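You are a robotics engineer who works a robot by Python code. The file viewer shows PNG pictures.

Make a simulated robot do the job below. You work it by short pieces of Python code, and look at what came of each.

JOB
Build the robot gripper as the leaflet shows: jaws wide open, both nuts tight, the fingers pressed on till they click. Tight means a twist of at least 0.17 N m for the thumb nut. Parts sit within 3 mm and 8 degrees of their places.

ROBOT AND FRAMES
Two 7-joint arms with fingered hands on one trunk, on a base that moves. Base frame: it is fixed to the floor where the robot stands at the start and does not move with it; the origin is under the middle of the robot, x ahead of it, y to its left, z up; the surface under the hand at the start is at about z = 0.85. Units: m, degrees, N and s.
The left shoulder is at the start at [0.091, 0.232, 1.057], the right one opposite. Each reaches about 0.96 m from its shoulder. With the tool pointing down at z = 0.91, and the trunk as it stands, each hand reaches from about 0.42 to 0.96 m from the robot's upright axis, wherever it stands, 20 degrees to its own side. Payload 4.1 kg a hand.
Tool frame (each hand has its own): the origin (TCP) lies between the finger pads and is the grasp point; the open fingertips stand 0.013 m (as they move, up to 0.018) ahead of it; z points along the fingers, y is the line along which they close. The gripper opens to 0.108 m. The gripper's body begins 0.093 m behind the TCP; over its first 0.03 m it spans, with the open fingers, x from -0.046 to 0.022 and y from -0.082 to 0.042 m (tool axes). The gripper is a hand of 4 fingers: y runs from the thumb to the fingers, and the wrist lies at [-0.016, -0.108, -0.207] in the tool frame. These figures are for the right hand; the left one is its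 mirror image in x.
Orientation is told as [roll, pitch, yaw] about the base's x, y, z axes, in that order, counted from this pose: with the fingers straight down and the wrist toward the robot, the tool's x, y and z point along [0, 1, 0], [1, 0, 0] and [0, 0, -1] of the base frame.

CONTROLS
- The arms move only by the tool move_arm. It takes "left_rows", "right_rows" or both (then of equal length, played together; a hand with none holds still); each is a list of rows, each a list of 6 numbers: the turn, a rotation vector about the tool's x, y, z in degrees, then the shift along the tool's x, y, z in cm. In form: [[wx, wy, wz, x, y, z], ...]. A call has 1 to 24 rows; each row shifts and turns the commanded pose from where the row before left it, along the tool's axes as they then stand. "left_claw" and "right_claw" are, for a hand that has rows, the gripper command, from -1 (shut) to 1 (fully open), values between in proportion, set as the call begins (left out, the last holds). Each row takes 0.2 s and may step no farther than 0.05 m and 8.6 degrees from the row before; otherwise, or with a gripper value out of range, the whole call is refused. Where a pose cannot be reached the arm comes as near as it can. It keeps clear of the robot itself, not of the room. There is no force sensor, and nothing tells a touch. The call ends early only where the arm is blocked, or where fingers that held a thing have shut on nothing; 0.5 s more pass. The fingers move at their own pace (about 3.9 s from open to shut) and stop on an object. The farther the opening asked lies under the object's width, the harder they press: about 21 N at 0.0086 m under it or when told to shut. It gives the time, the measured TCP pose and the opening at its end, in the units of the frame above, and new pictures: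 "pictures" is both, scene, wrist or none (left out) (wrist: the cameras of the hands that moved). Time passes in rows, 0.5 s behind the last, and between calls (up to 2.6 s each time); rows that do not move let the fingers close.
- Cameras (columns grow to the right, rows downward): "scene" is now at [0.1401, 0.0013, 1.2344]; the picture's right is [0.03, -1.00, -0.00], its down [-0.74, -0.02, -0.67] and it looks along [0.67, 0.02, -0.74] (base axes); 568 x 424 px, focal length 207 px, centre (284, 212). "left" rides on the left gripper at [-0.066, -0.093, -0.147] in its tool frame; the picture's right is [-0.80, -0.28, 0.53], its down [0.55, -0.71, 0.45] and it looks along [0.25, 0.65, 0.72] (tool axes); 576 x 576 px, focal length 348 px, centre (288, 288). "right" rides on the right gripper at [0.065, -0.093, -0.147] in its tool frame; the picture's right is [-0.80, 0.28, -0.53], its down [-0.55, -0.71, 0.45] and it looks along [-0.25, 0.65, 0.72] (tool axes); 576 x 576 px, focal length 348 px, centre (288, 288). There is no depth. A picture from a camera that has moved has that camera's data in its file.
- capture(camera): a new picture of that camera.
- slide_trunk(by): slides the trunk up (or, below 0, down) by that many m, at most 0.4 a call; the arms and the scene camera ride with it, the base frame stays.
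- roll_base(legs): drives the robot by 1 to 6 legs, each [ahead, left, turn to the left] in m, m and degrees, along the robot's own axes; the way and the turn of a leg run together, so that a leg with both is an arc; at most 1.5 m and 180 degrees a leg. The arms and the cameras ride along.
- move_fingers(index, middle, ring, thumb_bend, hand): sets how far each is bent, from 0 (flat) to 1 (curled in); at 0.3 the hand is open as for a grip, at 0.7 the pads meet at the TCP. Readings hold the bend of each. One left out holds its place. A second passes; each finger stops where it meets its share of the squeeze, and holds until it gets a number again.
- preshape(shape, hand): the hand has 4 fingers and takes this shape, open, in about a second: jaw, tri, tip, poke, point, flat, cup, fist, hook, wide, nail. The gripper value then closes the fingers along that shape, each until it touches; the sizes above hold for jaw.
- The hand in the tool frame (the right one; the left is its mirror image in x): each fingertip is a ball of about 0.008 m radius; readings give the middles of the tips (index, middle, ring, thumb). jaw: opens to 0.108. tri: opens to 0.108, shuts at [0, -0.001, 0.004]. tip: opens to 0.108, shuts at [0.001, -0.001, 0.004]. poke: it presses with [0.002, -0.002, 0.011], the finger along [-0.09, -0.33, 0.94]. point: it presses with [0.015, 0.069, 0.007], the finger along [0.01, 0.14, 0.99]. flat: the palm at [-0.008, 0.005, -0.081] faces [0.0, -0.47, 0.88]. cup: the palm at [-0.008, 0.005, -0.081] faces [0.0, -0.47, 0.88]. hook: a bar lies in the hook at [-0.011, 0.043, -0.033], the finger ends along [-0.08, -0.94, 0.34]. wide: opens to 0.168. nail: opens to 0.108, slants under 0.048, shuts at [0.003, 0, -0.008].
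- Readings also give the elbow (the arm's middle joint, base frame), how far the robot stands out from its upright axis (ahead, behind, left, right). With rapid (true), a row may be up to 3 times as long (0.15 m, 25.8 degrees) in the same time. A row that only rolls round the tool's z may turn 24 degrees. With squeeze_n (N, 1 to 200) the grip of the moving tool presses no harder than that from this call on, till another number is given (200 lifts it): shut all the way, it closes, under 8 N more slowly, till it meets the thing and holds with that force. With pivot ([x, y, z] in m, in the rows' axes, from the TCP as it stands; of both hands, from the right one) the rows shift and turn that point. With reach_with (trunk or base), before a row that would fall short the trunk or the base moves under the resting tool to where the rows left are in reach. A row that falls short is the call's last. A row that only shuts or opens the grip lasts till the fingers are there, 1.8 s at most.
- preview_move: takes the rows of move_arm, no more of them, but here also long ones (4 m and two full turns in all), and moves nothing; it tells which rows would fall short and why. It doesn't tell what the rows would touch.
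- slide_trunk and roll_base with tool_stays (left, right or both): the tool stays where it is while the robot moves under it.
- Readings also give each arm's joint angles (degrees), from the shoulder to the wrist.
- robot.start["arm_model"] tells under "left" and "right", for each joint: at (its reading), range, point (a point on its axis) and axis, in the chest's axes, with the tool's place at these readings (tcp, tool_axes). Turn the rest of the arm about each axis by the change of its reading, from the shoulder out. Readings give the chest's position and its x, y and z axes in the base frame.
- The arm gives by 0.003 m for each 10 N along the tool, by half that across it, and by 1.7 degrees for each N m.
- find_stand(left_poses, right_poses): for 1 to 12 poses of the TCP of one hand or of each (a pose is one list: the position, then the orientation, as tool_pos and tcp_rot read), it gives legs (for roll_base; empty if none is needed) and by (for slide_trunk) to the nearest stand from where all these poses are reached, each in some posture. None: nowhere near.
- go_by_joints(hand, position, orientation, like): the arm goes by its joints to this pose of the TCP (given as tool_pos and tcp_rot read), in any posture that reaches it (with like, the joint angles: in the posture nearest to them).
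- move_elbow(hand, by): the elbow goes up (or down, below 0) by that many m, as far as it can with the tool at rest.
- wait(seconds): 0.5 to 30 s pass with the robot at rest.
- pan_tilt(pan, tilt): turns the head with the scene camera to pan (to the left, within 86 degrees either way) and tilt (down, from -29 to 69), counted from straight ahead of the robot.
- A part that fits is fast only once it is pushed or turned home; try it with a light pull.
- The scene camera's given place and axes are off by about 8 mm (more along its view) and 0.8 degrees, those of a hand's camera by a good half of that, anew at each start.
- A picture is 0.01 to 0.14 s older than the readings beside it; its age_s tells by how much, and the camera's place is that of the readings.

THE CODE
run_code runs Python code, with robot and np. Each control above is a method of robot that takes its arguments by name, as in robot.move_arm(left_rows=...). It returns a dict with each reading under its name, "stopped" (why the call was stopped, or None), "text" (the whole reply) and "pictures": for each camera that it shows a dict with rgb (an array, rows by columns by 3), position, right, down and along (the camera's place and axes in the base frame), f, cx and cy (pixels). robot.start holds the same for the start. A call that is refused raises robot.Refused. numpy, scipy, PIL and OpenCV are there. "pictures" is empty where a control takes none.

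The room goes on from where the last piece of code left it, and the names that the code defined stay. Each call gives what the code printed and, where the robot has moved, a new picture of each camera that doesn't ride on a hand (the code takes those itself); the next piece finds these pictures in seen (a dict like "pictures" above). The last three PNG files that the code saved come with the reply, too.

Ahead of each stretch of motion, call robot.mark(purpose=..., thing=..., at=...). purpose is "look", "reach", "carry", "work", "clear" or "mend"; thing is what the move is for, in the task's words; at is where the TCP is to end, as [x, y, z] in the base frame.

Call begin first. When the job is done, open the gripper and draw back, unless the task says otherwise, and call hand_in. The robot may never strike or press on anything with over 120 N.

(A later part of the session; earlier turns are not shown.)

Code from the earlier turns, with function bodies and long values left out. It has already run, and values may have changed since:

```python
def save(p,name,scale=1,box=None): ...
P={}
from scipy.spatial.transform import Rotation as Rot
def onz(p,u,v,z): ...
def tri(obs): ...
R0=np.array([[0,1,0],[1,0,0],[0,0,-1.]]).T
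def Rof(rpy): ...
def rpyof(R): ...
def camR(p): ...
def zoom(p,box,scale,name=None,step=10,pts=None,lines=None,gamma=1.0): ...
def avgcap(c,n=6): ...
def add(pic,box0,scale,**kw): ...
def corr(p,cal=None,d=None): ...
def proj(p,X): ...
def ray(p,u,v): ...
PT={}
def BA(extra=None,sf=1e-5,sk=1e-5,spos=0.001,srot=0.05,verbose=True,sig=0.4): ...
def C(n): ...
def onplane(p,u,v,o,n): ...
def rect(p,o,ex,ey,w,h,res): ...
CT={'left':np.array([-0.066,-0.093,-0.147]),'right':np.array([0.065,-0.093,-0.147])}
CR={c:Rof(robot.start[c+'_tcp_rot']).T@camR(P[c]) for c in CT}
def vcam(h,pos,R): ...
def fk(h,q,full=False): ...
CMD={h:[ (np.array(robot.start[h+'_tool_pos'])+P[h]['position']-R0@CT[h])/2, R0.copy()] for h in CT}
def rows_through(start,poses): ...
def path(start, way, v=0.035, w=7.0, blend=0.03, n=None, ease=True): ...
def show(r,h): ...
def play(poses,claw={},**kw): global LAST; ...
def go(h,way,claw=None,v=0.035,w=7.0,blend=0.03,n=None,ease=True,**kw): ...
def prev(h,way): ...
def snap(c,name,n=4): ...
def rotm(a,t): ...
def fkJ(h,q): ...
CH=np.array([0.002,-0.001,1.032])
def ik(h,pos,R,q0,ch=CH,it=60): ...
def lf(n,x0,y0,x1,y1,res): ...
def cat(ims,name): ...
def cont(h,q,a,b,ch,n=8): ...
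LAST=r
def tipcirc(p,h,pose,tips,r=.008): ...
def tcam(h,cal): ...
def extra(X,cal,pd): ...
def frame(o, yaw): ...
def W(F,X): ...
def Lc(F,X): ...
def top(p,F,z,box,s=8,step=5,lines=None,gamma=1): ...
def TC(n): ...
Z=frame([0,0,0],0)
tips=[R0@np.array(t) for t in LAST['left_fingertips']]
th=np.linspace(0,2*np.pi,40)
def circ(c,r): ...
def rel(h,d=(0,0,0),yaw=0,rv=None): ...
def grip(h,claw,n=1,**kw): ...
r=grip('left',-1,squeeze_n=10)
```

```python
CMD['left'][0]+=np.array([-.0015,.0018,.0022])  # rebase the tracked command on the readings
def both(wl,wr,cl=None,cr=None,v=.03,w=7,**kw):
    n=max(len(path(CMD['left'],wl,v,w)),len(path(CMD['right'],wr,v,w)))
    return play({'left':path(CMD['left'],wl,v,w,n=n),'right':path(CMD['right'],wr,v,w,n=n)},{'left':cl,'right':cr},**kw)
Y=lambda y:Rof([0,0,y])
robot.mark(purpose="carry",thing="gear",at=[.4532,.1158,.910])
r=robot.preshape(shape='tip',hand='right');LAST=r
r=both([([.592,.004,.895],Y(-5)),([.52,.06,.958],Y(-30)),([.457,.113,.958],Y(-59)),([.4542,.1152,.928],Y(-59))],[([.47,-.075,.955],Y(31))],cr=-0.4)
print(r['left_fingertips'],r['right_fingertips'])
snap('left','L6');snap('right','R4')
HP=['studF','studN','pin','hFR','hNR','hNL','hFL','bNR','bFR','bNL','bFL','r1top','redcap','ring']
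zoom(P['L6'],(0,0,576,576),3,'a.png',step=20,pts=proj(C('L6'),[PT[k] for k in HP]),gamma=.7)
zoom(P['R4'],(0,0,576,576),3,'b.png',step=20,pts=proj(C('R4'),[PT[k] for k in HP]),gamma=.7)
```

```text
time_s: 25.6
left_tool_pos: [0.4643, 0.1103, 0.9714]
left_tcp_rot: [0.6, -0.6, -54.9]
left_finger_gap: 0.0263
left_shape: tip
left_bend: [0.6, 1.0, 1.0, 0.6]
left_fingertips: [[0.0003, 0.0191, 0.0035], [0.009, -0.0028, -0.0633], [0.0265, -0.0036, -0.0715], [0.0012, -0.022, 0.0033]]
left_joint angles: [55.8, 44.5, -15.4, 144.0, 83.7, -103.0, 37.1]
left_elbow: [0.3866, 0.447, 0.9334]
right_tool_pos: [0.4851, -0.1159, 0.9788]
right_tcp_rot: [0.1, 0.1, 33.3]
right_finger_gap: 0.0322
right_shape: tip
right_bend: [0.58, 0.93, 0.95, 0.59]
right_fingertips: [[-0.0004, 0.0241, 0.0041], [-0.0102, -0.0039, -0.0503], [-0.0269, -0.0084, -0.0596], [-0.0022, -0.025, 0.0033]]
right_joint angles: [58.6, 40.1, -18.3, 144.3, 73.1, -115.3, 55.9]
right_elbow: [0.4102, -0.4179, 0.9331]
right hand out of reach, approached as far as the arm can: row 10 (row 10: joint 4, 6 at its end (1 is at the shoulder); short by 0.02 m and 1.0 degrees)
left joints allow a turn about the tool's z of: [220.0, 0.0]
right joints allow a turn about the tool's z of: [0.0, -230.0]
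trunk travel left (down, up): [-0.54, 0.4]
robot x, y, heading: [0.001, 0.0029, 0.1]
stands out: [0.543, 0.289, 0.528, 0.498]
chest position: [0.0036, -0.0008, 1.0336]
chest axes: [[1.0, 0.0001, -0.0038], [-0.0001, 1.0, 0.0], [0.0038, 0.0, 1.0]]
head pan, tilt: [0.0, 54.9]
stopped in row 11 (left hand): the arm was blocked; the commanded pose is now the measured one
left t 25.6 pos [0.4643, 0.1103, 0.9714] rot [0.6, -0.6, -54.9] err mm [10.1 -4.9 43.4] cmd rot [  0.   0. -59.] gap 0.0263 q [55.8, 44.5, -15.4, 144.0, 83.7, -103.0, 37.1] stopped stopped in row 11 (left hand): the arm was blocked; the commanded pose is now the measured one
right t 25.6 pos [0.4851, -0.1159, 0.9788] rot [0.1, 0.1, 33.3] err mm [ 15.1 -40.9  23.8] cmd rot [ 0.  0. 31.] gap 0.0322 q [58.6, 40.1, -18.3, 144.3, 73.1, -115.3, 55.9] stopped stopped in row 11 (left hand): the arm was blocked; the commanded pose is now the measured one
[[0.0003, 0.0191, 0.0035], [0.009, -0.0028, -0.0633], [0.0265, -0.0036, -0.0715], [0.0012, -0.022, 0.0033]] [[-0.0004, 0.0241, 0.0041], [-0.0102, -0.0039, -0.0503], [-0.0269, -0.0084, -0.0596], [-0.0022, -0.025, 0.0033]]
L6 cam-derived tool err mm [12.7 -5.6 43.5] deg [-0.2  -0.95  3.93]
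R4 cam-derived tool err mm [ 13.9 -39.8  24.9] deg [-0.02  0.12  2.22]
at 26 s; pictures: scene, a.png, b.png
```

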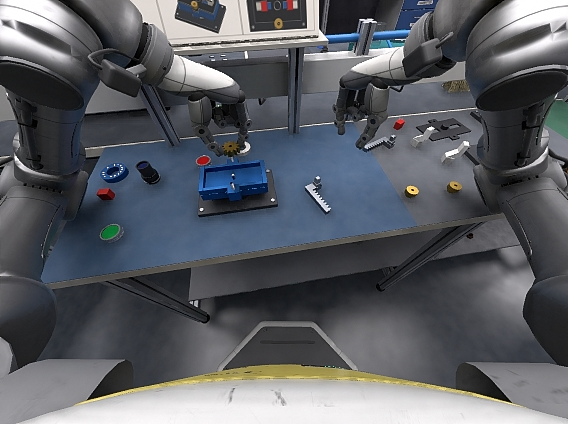

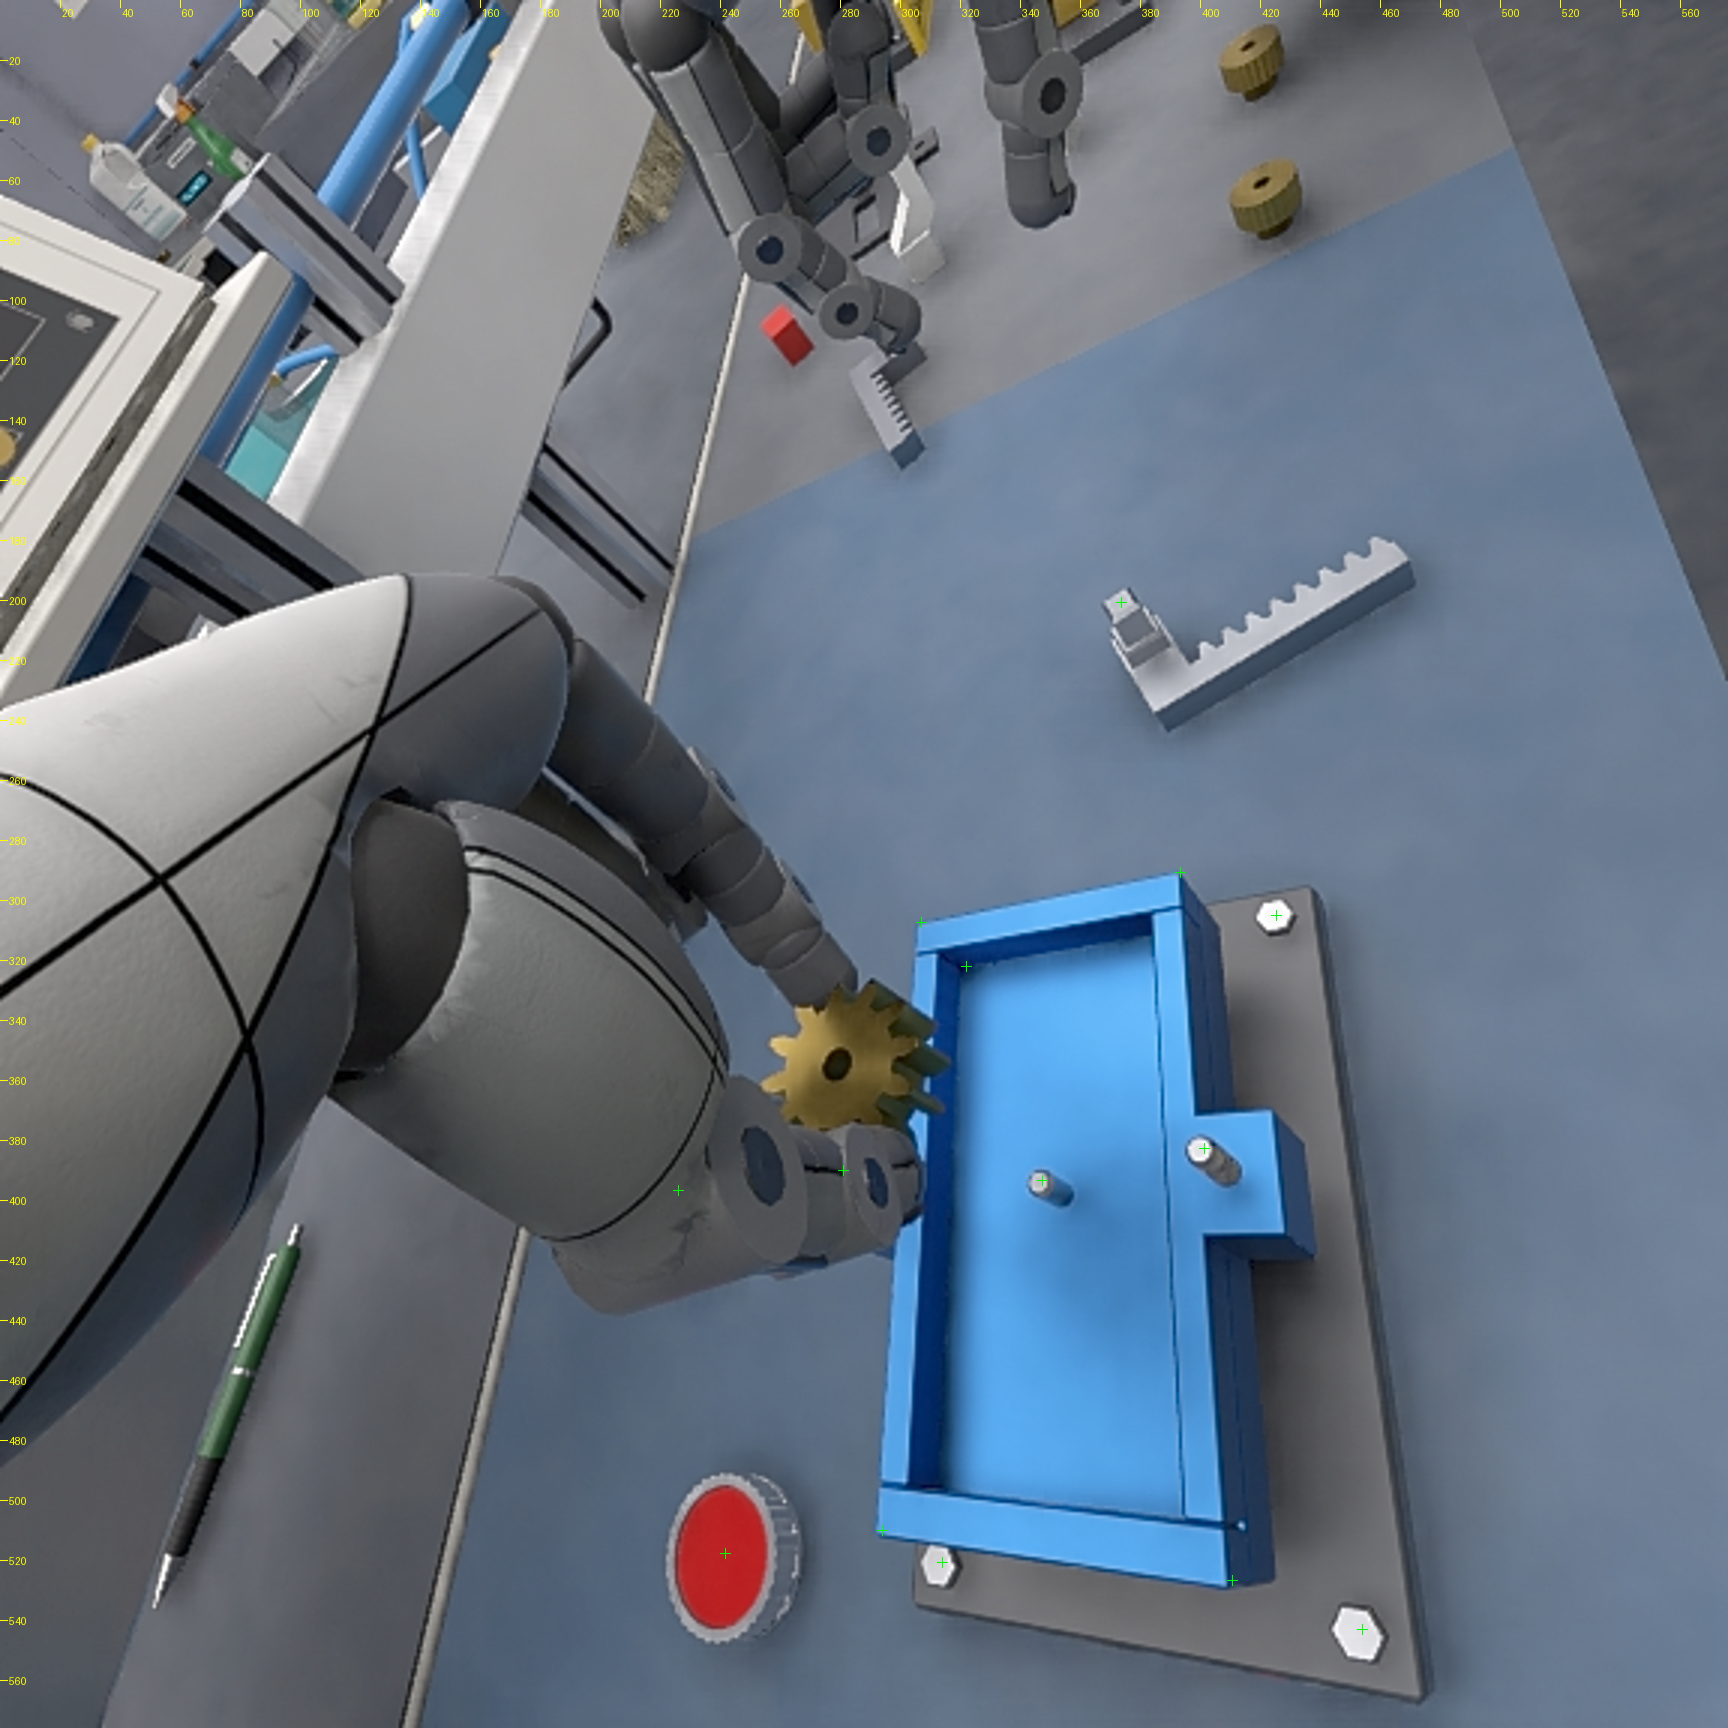

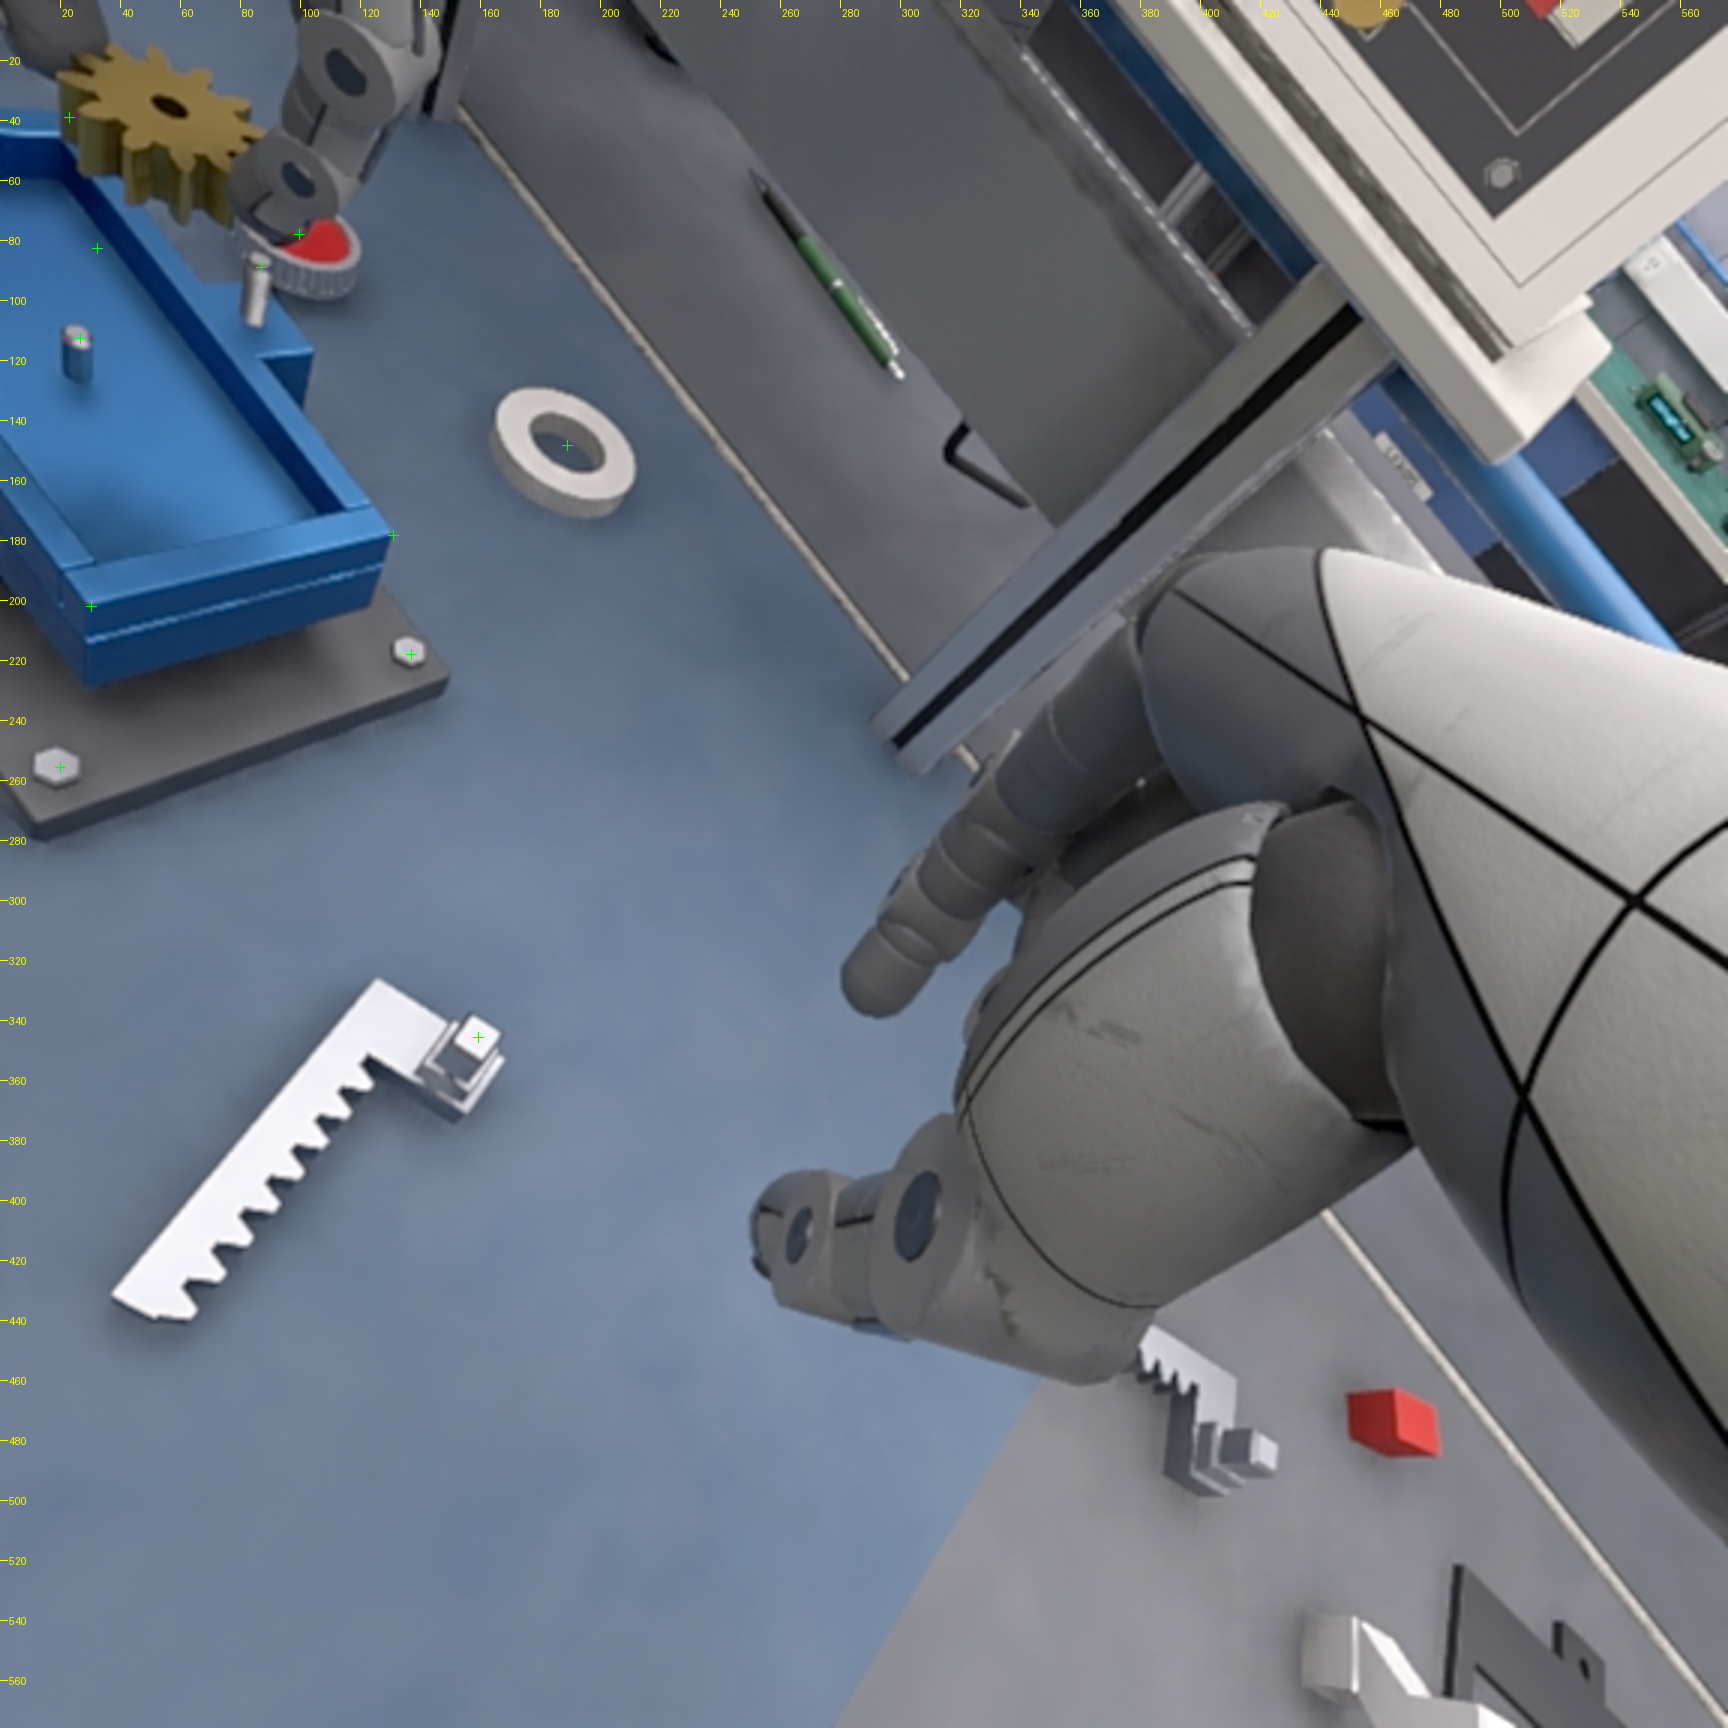

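```python
def sync(h,name=None):
    p=np.array(LAST[h+'_tool_pos']);R=Rof(LAST[h+'_tcp_rot'])
    if name:
        Rt=camR(P[name])@CR[h].T;p=(p+P[name]['position']-Rt@CT[h])/2;R=Rot.from_matrix([R,Rt]).mean().as_matrix()
    CMD[h]=[p,R]
sync('left','L6');sync('right','R4')
snap('scene','S4')
cat([zoom(P[n],(80,130,200,260),6) for n in('S3','S4')],'a.png')
cat([zoom(P[n],(380,100,530,220),6) for n in('S3','S4')],'b.png')
keys=[('r1',[.47,-.065,.875],31),('r1h',[.47,-.065,.98],31),('r1p',[.446,.17,.92],100),('r2p',[.463,.07,.98],10),('cov',[.697,-.452,.86],18),('red',[.707,-.326,.865],40),('nutA',[.448,-.272,.86],70),('nutAh',[.448,-.25,.96],70),('nN',[.415,.11,.93],0),('nN',[.415,.11,.93],60),('nN',[.415,.11,.93],130)]
for back,dz in [(.08,0),(.12,0),(.1,.2),(.06,.28),(0,.35)]:
    ch=CH+[-back,0,dz];a=([.455,.12,.92],40);q0=ik('right',np.array(a[0]),Rof([0,0,40]),[100,37,-79,128,61,-68,82],ch)[0]
    print('--',back,dz,end=' ')
    for k,p,y in keys:
        q,e,mg,el=cont('right',q0,a,(p,y),ch,n=5);print(f'{k}/{y}: q4={q[3]:.0f} mg={mg:.0f} e={e*1000:.0f} ez={el[2]:.2f};',end=' ')
    print()
```

```text
-- 0.08 0 r1/31: q4=135 mg=9 e=0 ez=1.09; r1h/31: q4=132 mg=12 e=0 ez=1.17; r1p/100: q4=100 mg=44 e=0 ez=1.07; r2p/10: q4=123 mg=21 e=0 ez=1.24; cov/18: q4=75 mg=60 e=0 ez=1.05; red/40: q4=75 mg=54 e=0 ez=1.04; nutA/70: q4=126 mg=18 e=0 ez=1.10; nutAh/70: q4=124 mg=20 e=0 ez=1.12; nN/0: q4=125 mg=19 e=0 ez=1.24; nN/60: q4=125 mg=19 e=0 ez=1.13; nN/130: q4=99 mg=35 e=0 ez=1.06; 
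-- 0.12 0 r1/31: q4=128 mg=16 e=0 ez=1.08; r1h/31: q4=125 mg=19 e=0 ez=1.16; r1p/100: q4=91 mg=46 e=0 ez=1.06; r2p/10: q4=116 mg=28 e=0 ez=1.22; cov/18: q4=61 mg=57 e=0 ez=1.04; red/40: q4=59 mg=50 e=0 ez=1.03; nutA/70: q4=118 mg=26 e=0 ez=1.07; nutAh/70: q4=116 mg=28 e=0 ez=1.10; nN/0: q4=119 mg=25 e=0 ez=1.22; nN/60: q4=119 mg=25 e=0 ez=1.12; nN/130: q4=89 mg=32 e=0 ez=1.06; 
-- 0.1 0.2 r1/31: q4=121 mg=23 e=0 ez=1.09; r1h/31: q4=129 mg=15 e=0 ez=1.19; r1p/100: q4=93 mg=43 e=0 ez=1.15; r2p/10: q4=119 mg=25 e=0 ez=1.23; cov/18: q4=58 mg=56 e=0 ez=1.14; red/40: q4=58 mg=56 e=0 ez=1.13; nutA/70: q4=116 mg=28 e=0 ez=1.20; nutAh/70: q4=122 mg=22 e=0 ez=1.24; nN/0: q4=117 mg=24 e=0 ez=1.21; nN/60: q4=118 mg=26 e=0 ez=1.13; nN/130: q4=93 mg=44 e=0 ez=1.15; 
-- 0.06 0.28 r1/31: q4=118 mg=26 e=0 ez=1.10; r1h/31: q4=130 mg=14 e=0 ez=1.18; r1p/100: q4=96 mg=42 e=0 ez=1.18; r2p/10: q4=120 mg=24 e=0 ez=1.21; cov/18: q4=63 mg=61 e=0 ez=1.19; red/40: q4=63 mg=61 e=0 ez=1.18; nutA/70: q4=115 mg=29 e=0 ez=1.25; nutAh/70: q4=126 mg=18 e=0 ez=1.30; nN/0: q4=114 mg=16 e=0 ez=1.16; nN/60: q4=117 mg=27 e=0 ez=1.13; nN/130: q4=97 mg=45 e=0 ez=1.18; 
-- 0 0.35 r1/31: q4=116 mg=28 e=0 ez=1.10; r1h/31: q4=131 mg=13 e=0 ez=1.17; r1p/100: q4=98 mg=40 e=0 ez=1.19; r2p/10: q4=118 mg=17 e=0 ez=1.12; cov/18: q4=70 mg=68 e=0 ez=1.25; red/40: q4=72 mg=70 e=0 ez=1.23; nutA/70: q4=115 mg=29 e=0 ez=1.29; nutAh/70: q4=128 mg=16 e=0 ez=1.33; nN/0: q4=103 mg=18 e=0 ez=1.01; nN/60: q4=116 mg=28 e=0 ez=1.11; nN/130: q4=102 mg=42 e=0 ez=1.21;
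at 26 s; pictures: a.png, b.png
```

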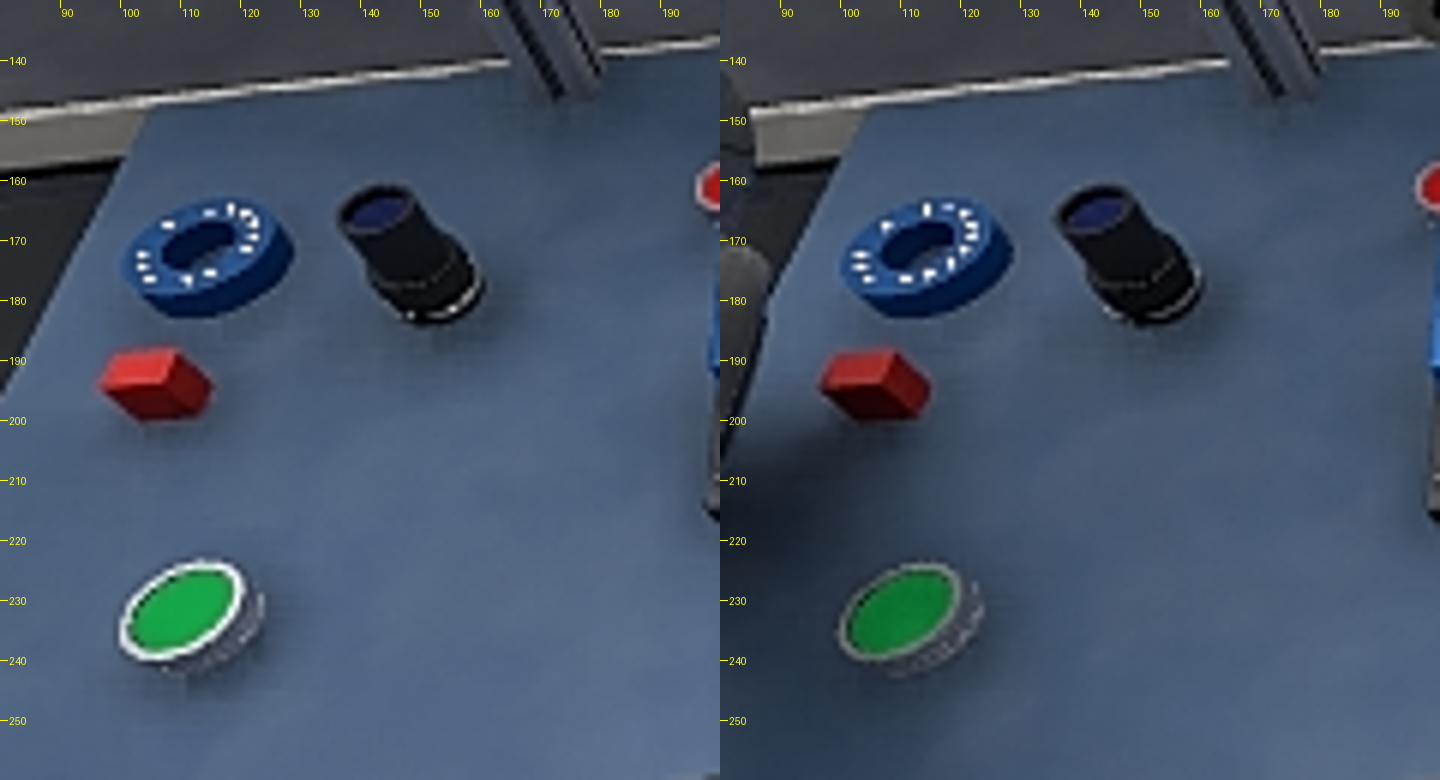

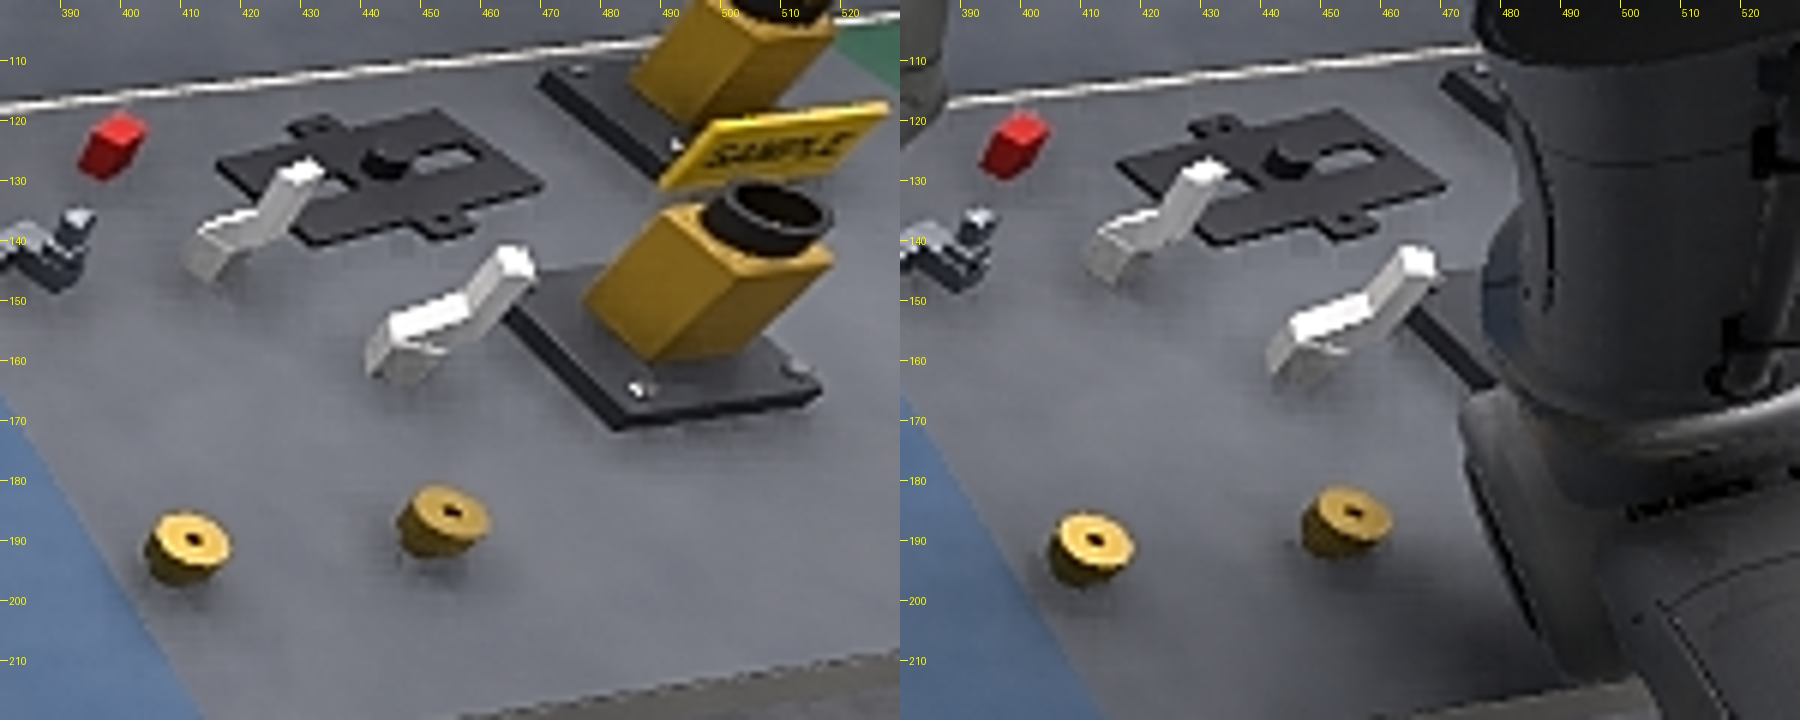

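```python
robot.mark(purpose="mend",thing="gear (room for the elbows)",at=[.4643,.1103,1.11])
r=robot.slide_trunk(by=0.14);LAST=r;print(r['stopped'],r['left_elbow'],r['right_elbow'],r['left_tool_pos'])
r=robot.roll_base(legs=[[-0.10,0,0]],tool_stays='both');LAST=r;print(r['text'])
sync('left');sync('right')
```

```text
None [0.3892, 0.4484, 1.0708] [0.4067, -0.4182, 1.0707] [0.4659, 0.1106, 1.1096]
time_s: 31.2
left_tool_pos: [0.4679, 0.1096, 1.1107]
left_tcp_rot: [0.6, -0.6, -54.9]
left_finger_gap: 0.0274
left_shape: tip
left_bend: [0.6, 1.0, 1.0, 0.59]
left_fingertips: [[0.0003, 0.0191, 0.0035], [0.009, -0.0028, -0.0633], [0.0265, -0.0036, -0.0715], [0.0012, -0.022, 0.0033]]
left_joint angles: [58.2, 41.8, -19.6, 126.4, 77.1, -99.6, 22.6]
left_elbow: [0.3042, 0.4273, 1.0713]
right_tool_pos: [0.4876, -0.1149, 1.1173]
right_tcp_rot: [0.1, 0.2, 33.3]
right_finger_gap: 0.0322
right_shape: tip
right_bend: [0.58, 0.93, 0.95, 0.59]
right_fingertips: [[-0.0004, 0.0241, 0.0041], [-0.0102, -0.0039, -0.0503], [-0.0269, -0.0084, -0.0596], [-0.0022, -0.025, 0.0033]]
right_joint angles: [60.4, 39.4, -22.8, 126.6, 64.8, -107.1, 41.1]
right_elbow: [0.3143, -0.409, 1.0763]
trunk travel left (down, up): [-0.68, 0.26]
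robot x, y, heading: [-0.0964, 0.0009, 0.1]
stands out: [0.643, 0.289, 0.508, 0.489]
chest position: [-0.0942, -0.0004, 1.1729]
chest axes: [[1.0, 0.0, -0.0045], [0.0, 1.0, -0.0001], [0.0045, 0.0001, 1.0]]
head pan, tilt: [0.0, 54.9]
at 31 s; pictures: scene
```

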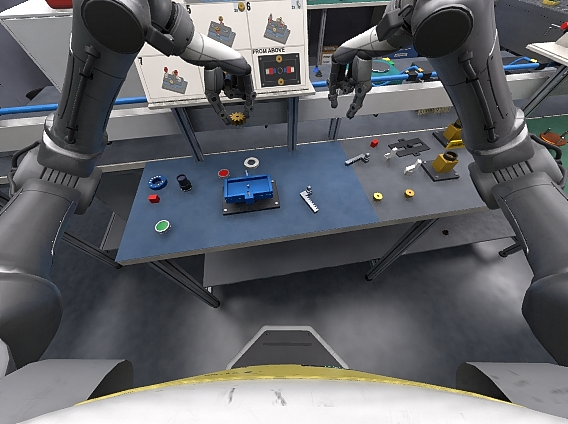

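```python
add('L6',(0,0),3,pin=(1039,1182),studN=(1200,1150),hFR=(918,924),hNR=(1179,873),hNL=(1227,1587),hFL=(877,1534),bNR=(1273,916),bNL=(1357,1634),bFL=(937,1565),redcap=(721,1556),r1top=(1121,602),nutA=(1262,183),nutB=(1248,46),lfBR=(121,318))
add('R4',(0,0),3,pin=(76,335),studF=(259,262),hFR=(391,532),hNR=(86,605),bNR=(56,765),bFR=(410,650),ring=(566,443),r1top=(477,1037),r2top=(1264,1450),lfBR=(1493,219))
BA(extra,spos=.001,srot=.12)
def sim(h,poses):
    q=np.array(LAST[h+'_joint angles'],float);ch=np.array(LAST['chest position']);out=[]
    for p,R in poses:
        q,e,mg,el=ik(h,p,R,q,ch,it=5);out.append(np.r_[q,e*1000,mg,el])
    out=np.array(out);print(h,'min-norm sim: end q',out[-1,:7].round(),'min margin',out[:,8].min().round(),'max err',out[:,7].max().round(1),'min elbow z',out[:,11].min().round(3))
wl=[([.4542,.1152,.935],Y(-59))];wr=[([.468,-.068,.935],Y(31))]
prev('left',wl);prev('right',wr)
sim('left',path(CMD['left'],wl));sim('right',path(CMD['right'],wr))
```

```text
cost 59.32353700840946 243
scene [ 0.1  -0.59 -0.18] [-5.5 -4.6 13.7] [0. 0.] sd [0.13 0.13 0.11] [1.3 1.1 1.2] [0. 0.]
left [-0.26  0.1  -0.03] [ 4.5  0.2 -7.4] [-0. -0.] sd [0.11 0.12 0.11] [0.6 0.6 1.1] [0. 0.]
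right [-0.07  0.2  -0.34] [ 1.5 -0.3  8.9] [-0. -0.] sd [0.13 0.14 0.11] [0.7 0.7 1.2] [0. 0.]
L1 [ 0.07 -0.01 -0.01] [0.4 0.3 0.4]
L2 [-0.01  0.06  0.  ] [-0.1  0.1 -0.1]
L3 [-0.01 -0.02 -0.01] [ 0.3 -0.3  0.1]
L6 [-0.06 -0.02  0.04] [-0.4 -0.4 -0.8]
R1 [-0.01  0.05 -0.01] [ 0.  -0.3 -0.8]
R4 [-0.1   0.01 -0.02] [ 0.4  0.4 -0.3]
S3 [-0.07 -0.02  0.03] [0.  0.1 0.5]
leaf [0.05 0.03 0.07] [ 0.8 -0.  -0.4]
left [-0.01  0.02 -0.01] [-0.6 -0.2  1. ]
right [ 0.06 -0.05  0.04] [-0.8  0.2  0.2]
scene [-0.01 -0.   -0.02] [-0.   0.2  0.2]
gear [0.5988 0.0025 0.8617] [1.1 0.6 1.2] res [0.1, 0.2, 0.2, 0.3, 0.1, 0.3, 0.0]
ring [0.6057 0.1274 0.8599] [1.1 0.7 1.3] res [0.1, 0.4, 0.0, 0.0, 0.2, 0.6, 0.4, 0.2]
redcap [0.5479 0.2142 0.8642] [1.1 0.8 1.3] res [0.1, 0.1, 0.0, 0.1, 0.1, 0.1, 0.2, 0.1]
bNR [0.4218 0.0344 0.8652] [0.9 0.7 1.2] res [0.2, 0.4, 0.7, 0.2, 0.3, 0.1]
bFR [0.5104 0.0494 0.8653] [1.  0.7 1.2] res [0.1, 0.1, 0.1, 0.4, 0.3]
bNL [0.3959 0.182  0.8653] [0.9 0.8 1.2] res [0.2, 0.1, 0.3, 0.1]
studF [0.4926 0.1226 0.9265] [0.9 0.7 1.1] res [0.5, 0.3, 0.2, 0.8, 0.1]
pin [0.4531 0.1158 0.9088] [0.9 0.7 1.1] res [0.1, 0.3, 0.3, 0.1, 0.1]
studN [0.4135 0.1089 0.9267] [0.9 0.7 1.2] res [0.5, 0.1, 0.0]
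hFR [0.4981 0.0551 0.9101] [0.9 0.6 1.1] res [0.5, 0.5, 0.2, 0.5, 0.1, 0.1]
hNR [0.4306 0.0434 0.9097] [0.9 0.6 1.1] res [0.4, 0.7, 0.3, 0.2, 0.2]
hNL [0.4074 0.1761 0.91  ] [0.9 0.7 1.1] res [0.1, 0.4, 0.3]
hFL [0.475  0.1879 0.9101] [1.  0.7 1.1] res [0.7, 0.1, 0.3, 0.1]
green [0.3471 0.3582 0.8544] [18.4 32.4 34. ] res [0.1, 0.1]
nutA [ 0.4475 -0.2716  0.8688] [1.  0.8 1.4] res [0.3, 0.1, 0.2, 0.1]
nutB [ 0.4606 -0.3714  0.8689] [1.2 1.  1.4] res [0.4, 0.1, 0.2, 0.2]
cFL [ 0.7072 -0.3797  0.8546] [1.6 1.2 1.6] res [0.2, 0.1, 0.2]
cFR [ 0.7518 -0.5084  0.8547] [1.9 1.6 1.6] res [0.7, 0.1, 0.2]
cNR [ 0.6861 -0.5301  0.8547] [1.8 1.6 1.7] res [0.2, 0.1]
cNL [ 0.6419 -0.4019  0.8545] [1.5 1.1 1.6] res [0.8, 0.5, 0.3]
xNL [ 0.532  -0.4843  0.8649] [1.4 1.3 1.9] res [0.2, 0.1]
xNR [ 0.5441 -0.5535  0.8649] [1.5 1.6 1.9] res [0.3, 0.2]
redR [ 0.7067 -0.3259  0.8724] [1.6 1.1 1.8] res [0.6, 0.1, 0.3]
f1top [ 0.6173 -0.3568  0.9065] [1.4 0.9 1.5] res [0.3, 0.4, 0.3]
f2top [ 0.557  -0.4161  0.9065] [1.3 1.1 1.5] res [0.1, 0.1]
r2top [ 0.6216 -0.2757  0.8829] [1.2 0.8 1.2] res [0.3, 0.0, 0.3, 0.3, 0.2]
bFL [0.4847 0.1975 0.8653] [1.  0.8 1.2] res [0.1, 0.2, 0.1]
chF [ 0.7353 -0.4425  0.8547] [1.7 1.3 1.6] res [0.2, 0.4, 0.1]
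lfTL [0.6648 0.0775 1.1534] [1.2 0.7 1. ] res [0.3, 0.4, 0.7, 0.3]
lfTR [ 0.6815 -0.0267  1.1543] [1.8 0.7 1.2] res [0.5, 0.2, 0.2]
lfBR [ 0.6485 -0.0326  1.0949] [1.1 0.6 1. ] res [0.2, 0.2, 0.4, 0.2, 0.2, 0.2]
lfBL [0.6297 0.0713 1.0951] [1.1 0.6 0.9] res [0.1, 0.5, 0.1, 0.1, 0.7]
lfN1 [0.6681 0.0246 1.1464] [1.3 0.7 1. ] res [0.2, 0.1, 0.3, 0.3]
lfN2 [0.6439 0.0204 1.1033] [1.1 0.6 1. ] res [0.1, 0.4, 0.1, 0.5]
lf6 [0.6849 0.009  1.1708] [1.9 0.7 1.2] res [0.3, 0.1, 0.1]
post [ 0.7588 -0.1759  1.0805] [1.4 0.8 1.1] res [0.3, 0.4, 0.2, 0.3]
gdisp [ 3.1904 -0.7697  0.8894] [55.6 13.4  9.2] res [0.3, 0.2, 0.2]
bdisp [ 3.1945 -1.2606  0.9002] [70.4 27.2 10.7] res [0.1, 0.1]
r1top [ 0.47   -0.0644  0.8831] [0.9 0.6 1.2] res [0.2, 0.2, 0.1, 0.3, 0.5, 0.2]
ledge [ 0.641  -0.0741  1.0775] [1.1 0.6 1. ] res [0.3, 0.1, 0.3, 1.2]
every row is in reach
left fingertips at the last pose, as now bent (base frame): [[0.463, 0.097, 0.931], [0.458, 0.122, 0.998], [0.473, 0.132, 1.006], [0.442, 0.134, 0.932]]
every row is in reach
right fingertips at the last pose, as now bent (base frame): [[0.487, -0.055, 0.931], [0.468, -0.078, 0.986], [0.474, -0.095, 0.995], [0.446, -0.082, 0.932]]
left min-norm sim: end q [ 38.  40. -28. 128.  62. -87.   9.] min margin 15.0 max err 0.0 min elbow z 0.961
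right min-norm sim: end q [ 42.  33. -40. 129.  38. -95.  42.] min margin 9.0 max err 0.0 min elbow z 0.958
at 31 s; pictures: scene
```

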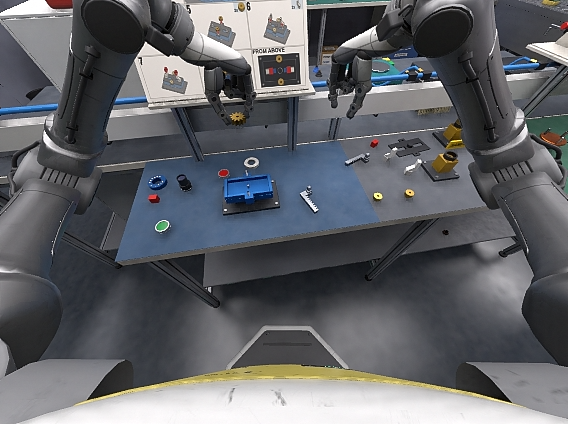

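```python
for h in CT:
    r=robot.move_elbow(hand=h,by=0.14);LAST=r;print(r['stopped'],r[h+'_elbow'],r[h+'_joint angles'])
sync('left');sync('right')
def show(r,h):
    e=(np.array(r[h+'_tool_pos'])-CMD[h][0])*1000
    print(h,'t',r['time_s'],'pos',r[h+'_tool_pos'],'rot',r[h+'_tcp_rot'],'err mm',e.round(1),'cmd rot',rpyof(CMD[h][1]).round(1),'gap',r[h+'_finger_gap'],'q',np.round(r[h+'_joint angles']),'elb',np.round(r[h+'_elbow'],2),'stopped',r['stopped'])
robot.mark(purpose="carry",thing="gear",at=[.4532,.1158,.910])
r=both(wl,wr)
snap('left','L7');snap('right','R5')
zoom(P['L7'],(200,230,460,560),5,'a.png',step=20,pts=proj(C('L7'),[PT[k] for k in HP]),gamma=.7)
zoom(P['R5'],(0,0,330,300),5,'b.png',step=20,pts=proj(C('R5'),[PT[k] for k in HP]),gamma=.7)
```

```text
None [0.2646, 0.5003, 1.2159] [74.2, 64.2, -47.7, 127.5, 86.8, -69.9, 26.3]
None [0.2792, -0.4881, 1.2176] [76.7, 62.0, -50.3, 128.0, 75.5, -78.4, 50.2]
left t 35.9 pos [0.4523, 0.1163, 0.9345] rot [-0.1, -0.1, -58.9] err mm [-1.9  1.1 -0.5] cmd rot [  0.   0. -59.] gap 0.0269 q [ 56.  61. -57. 130.  67. -59.  22.] elb [0.24 0.52 1.11] stopped None
right t 35.9 pos [0.4673, -0.068, 0.9349] rot [0.1, 0.2, 30.8] err mm [-0.7  0.  -0.1] cmd rot [ 0.  0. 31.] gap 0.0322 q [ 60.  51. -64. 131.  44. -75.  61.] elb [ 0.29 -0.46  1.09] stopped None
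L7 cam-derived tool err mm [ 0.3  0.3 -0.5] deg [-0.26  0.06  0.06]
R5 cam-derived tool err mm [ 0.5  0.6 -0.3] deg [ 0.04  0.05 -0.02]
at 36 s; pictures: scene, a.png, b.png
```

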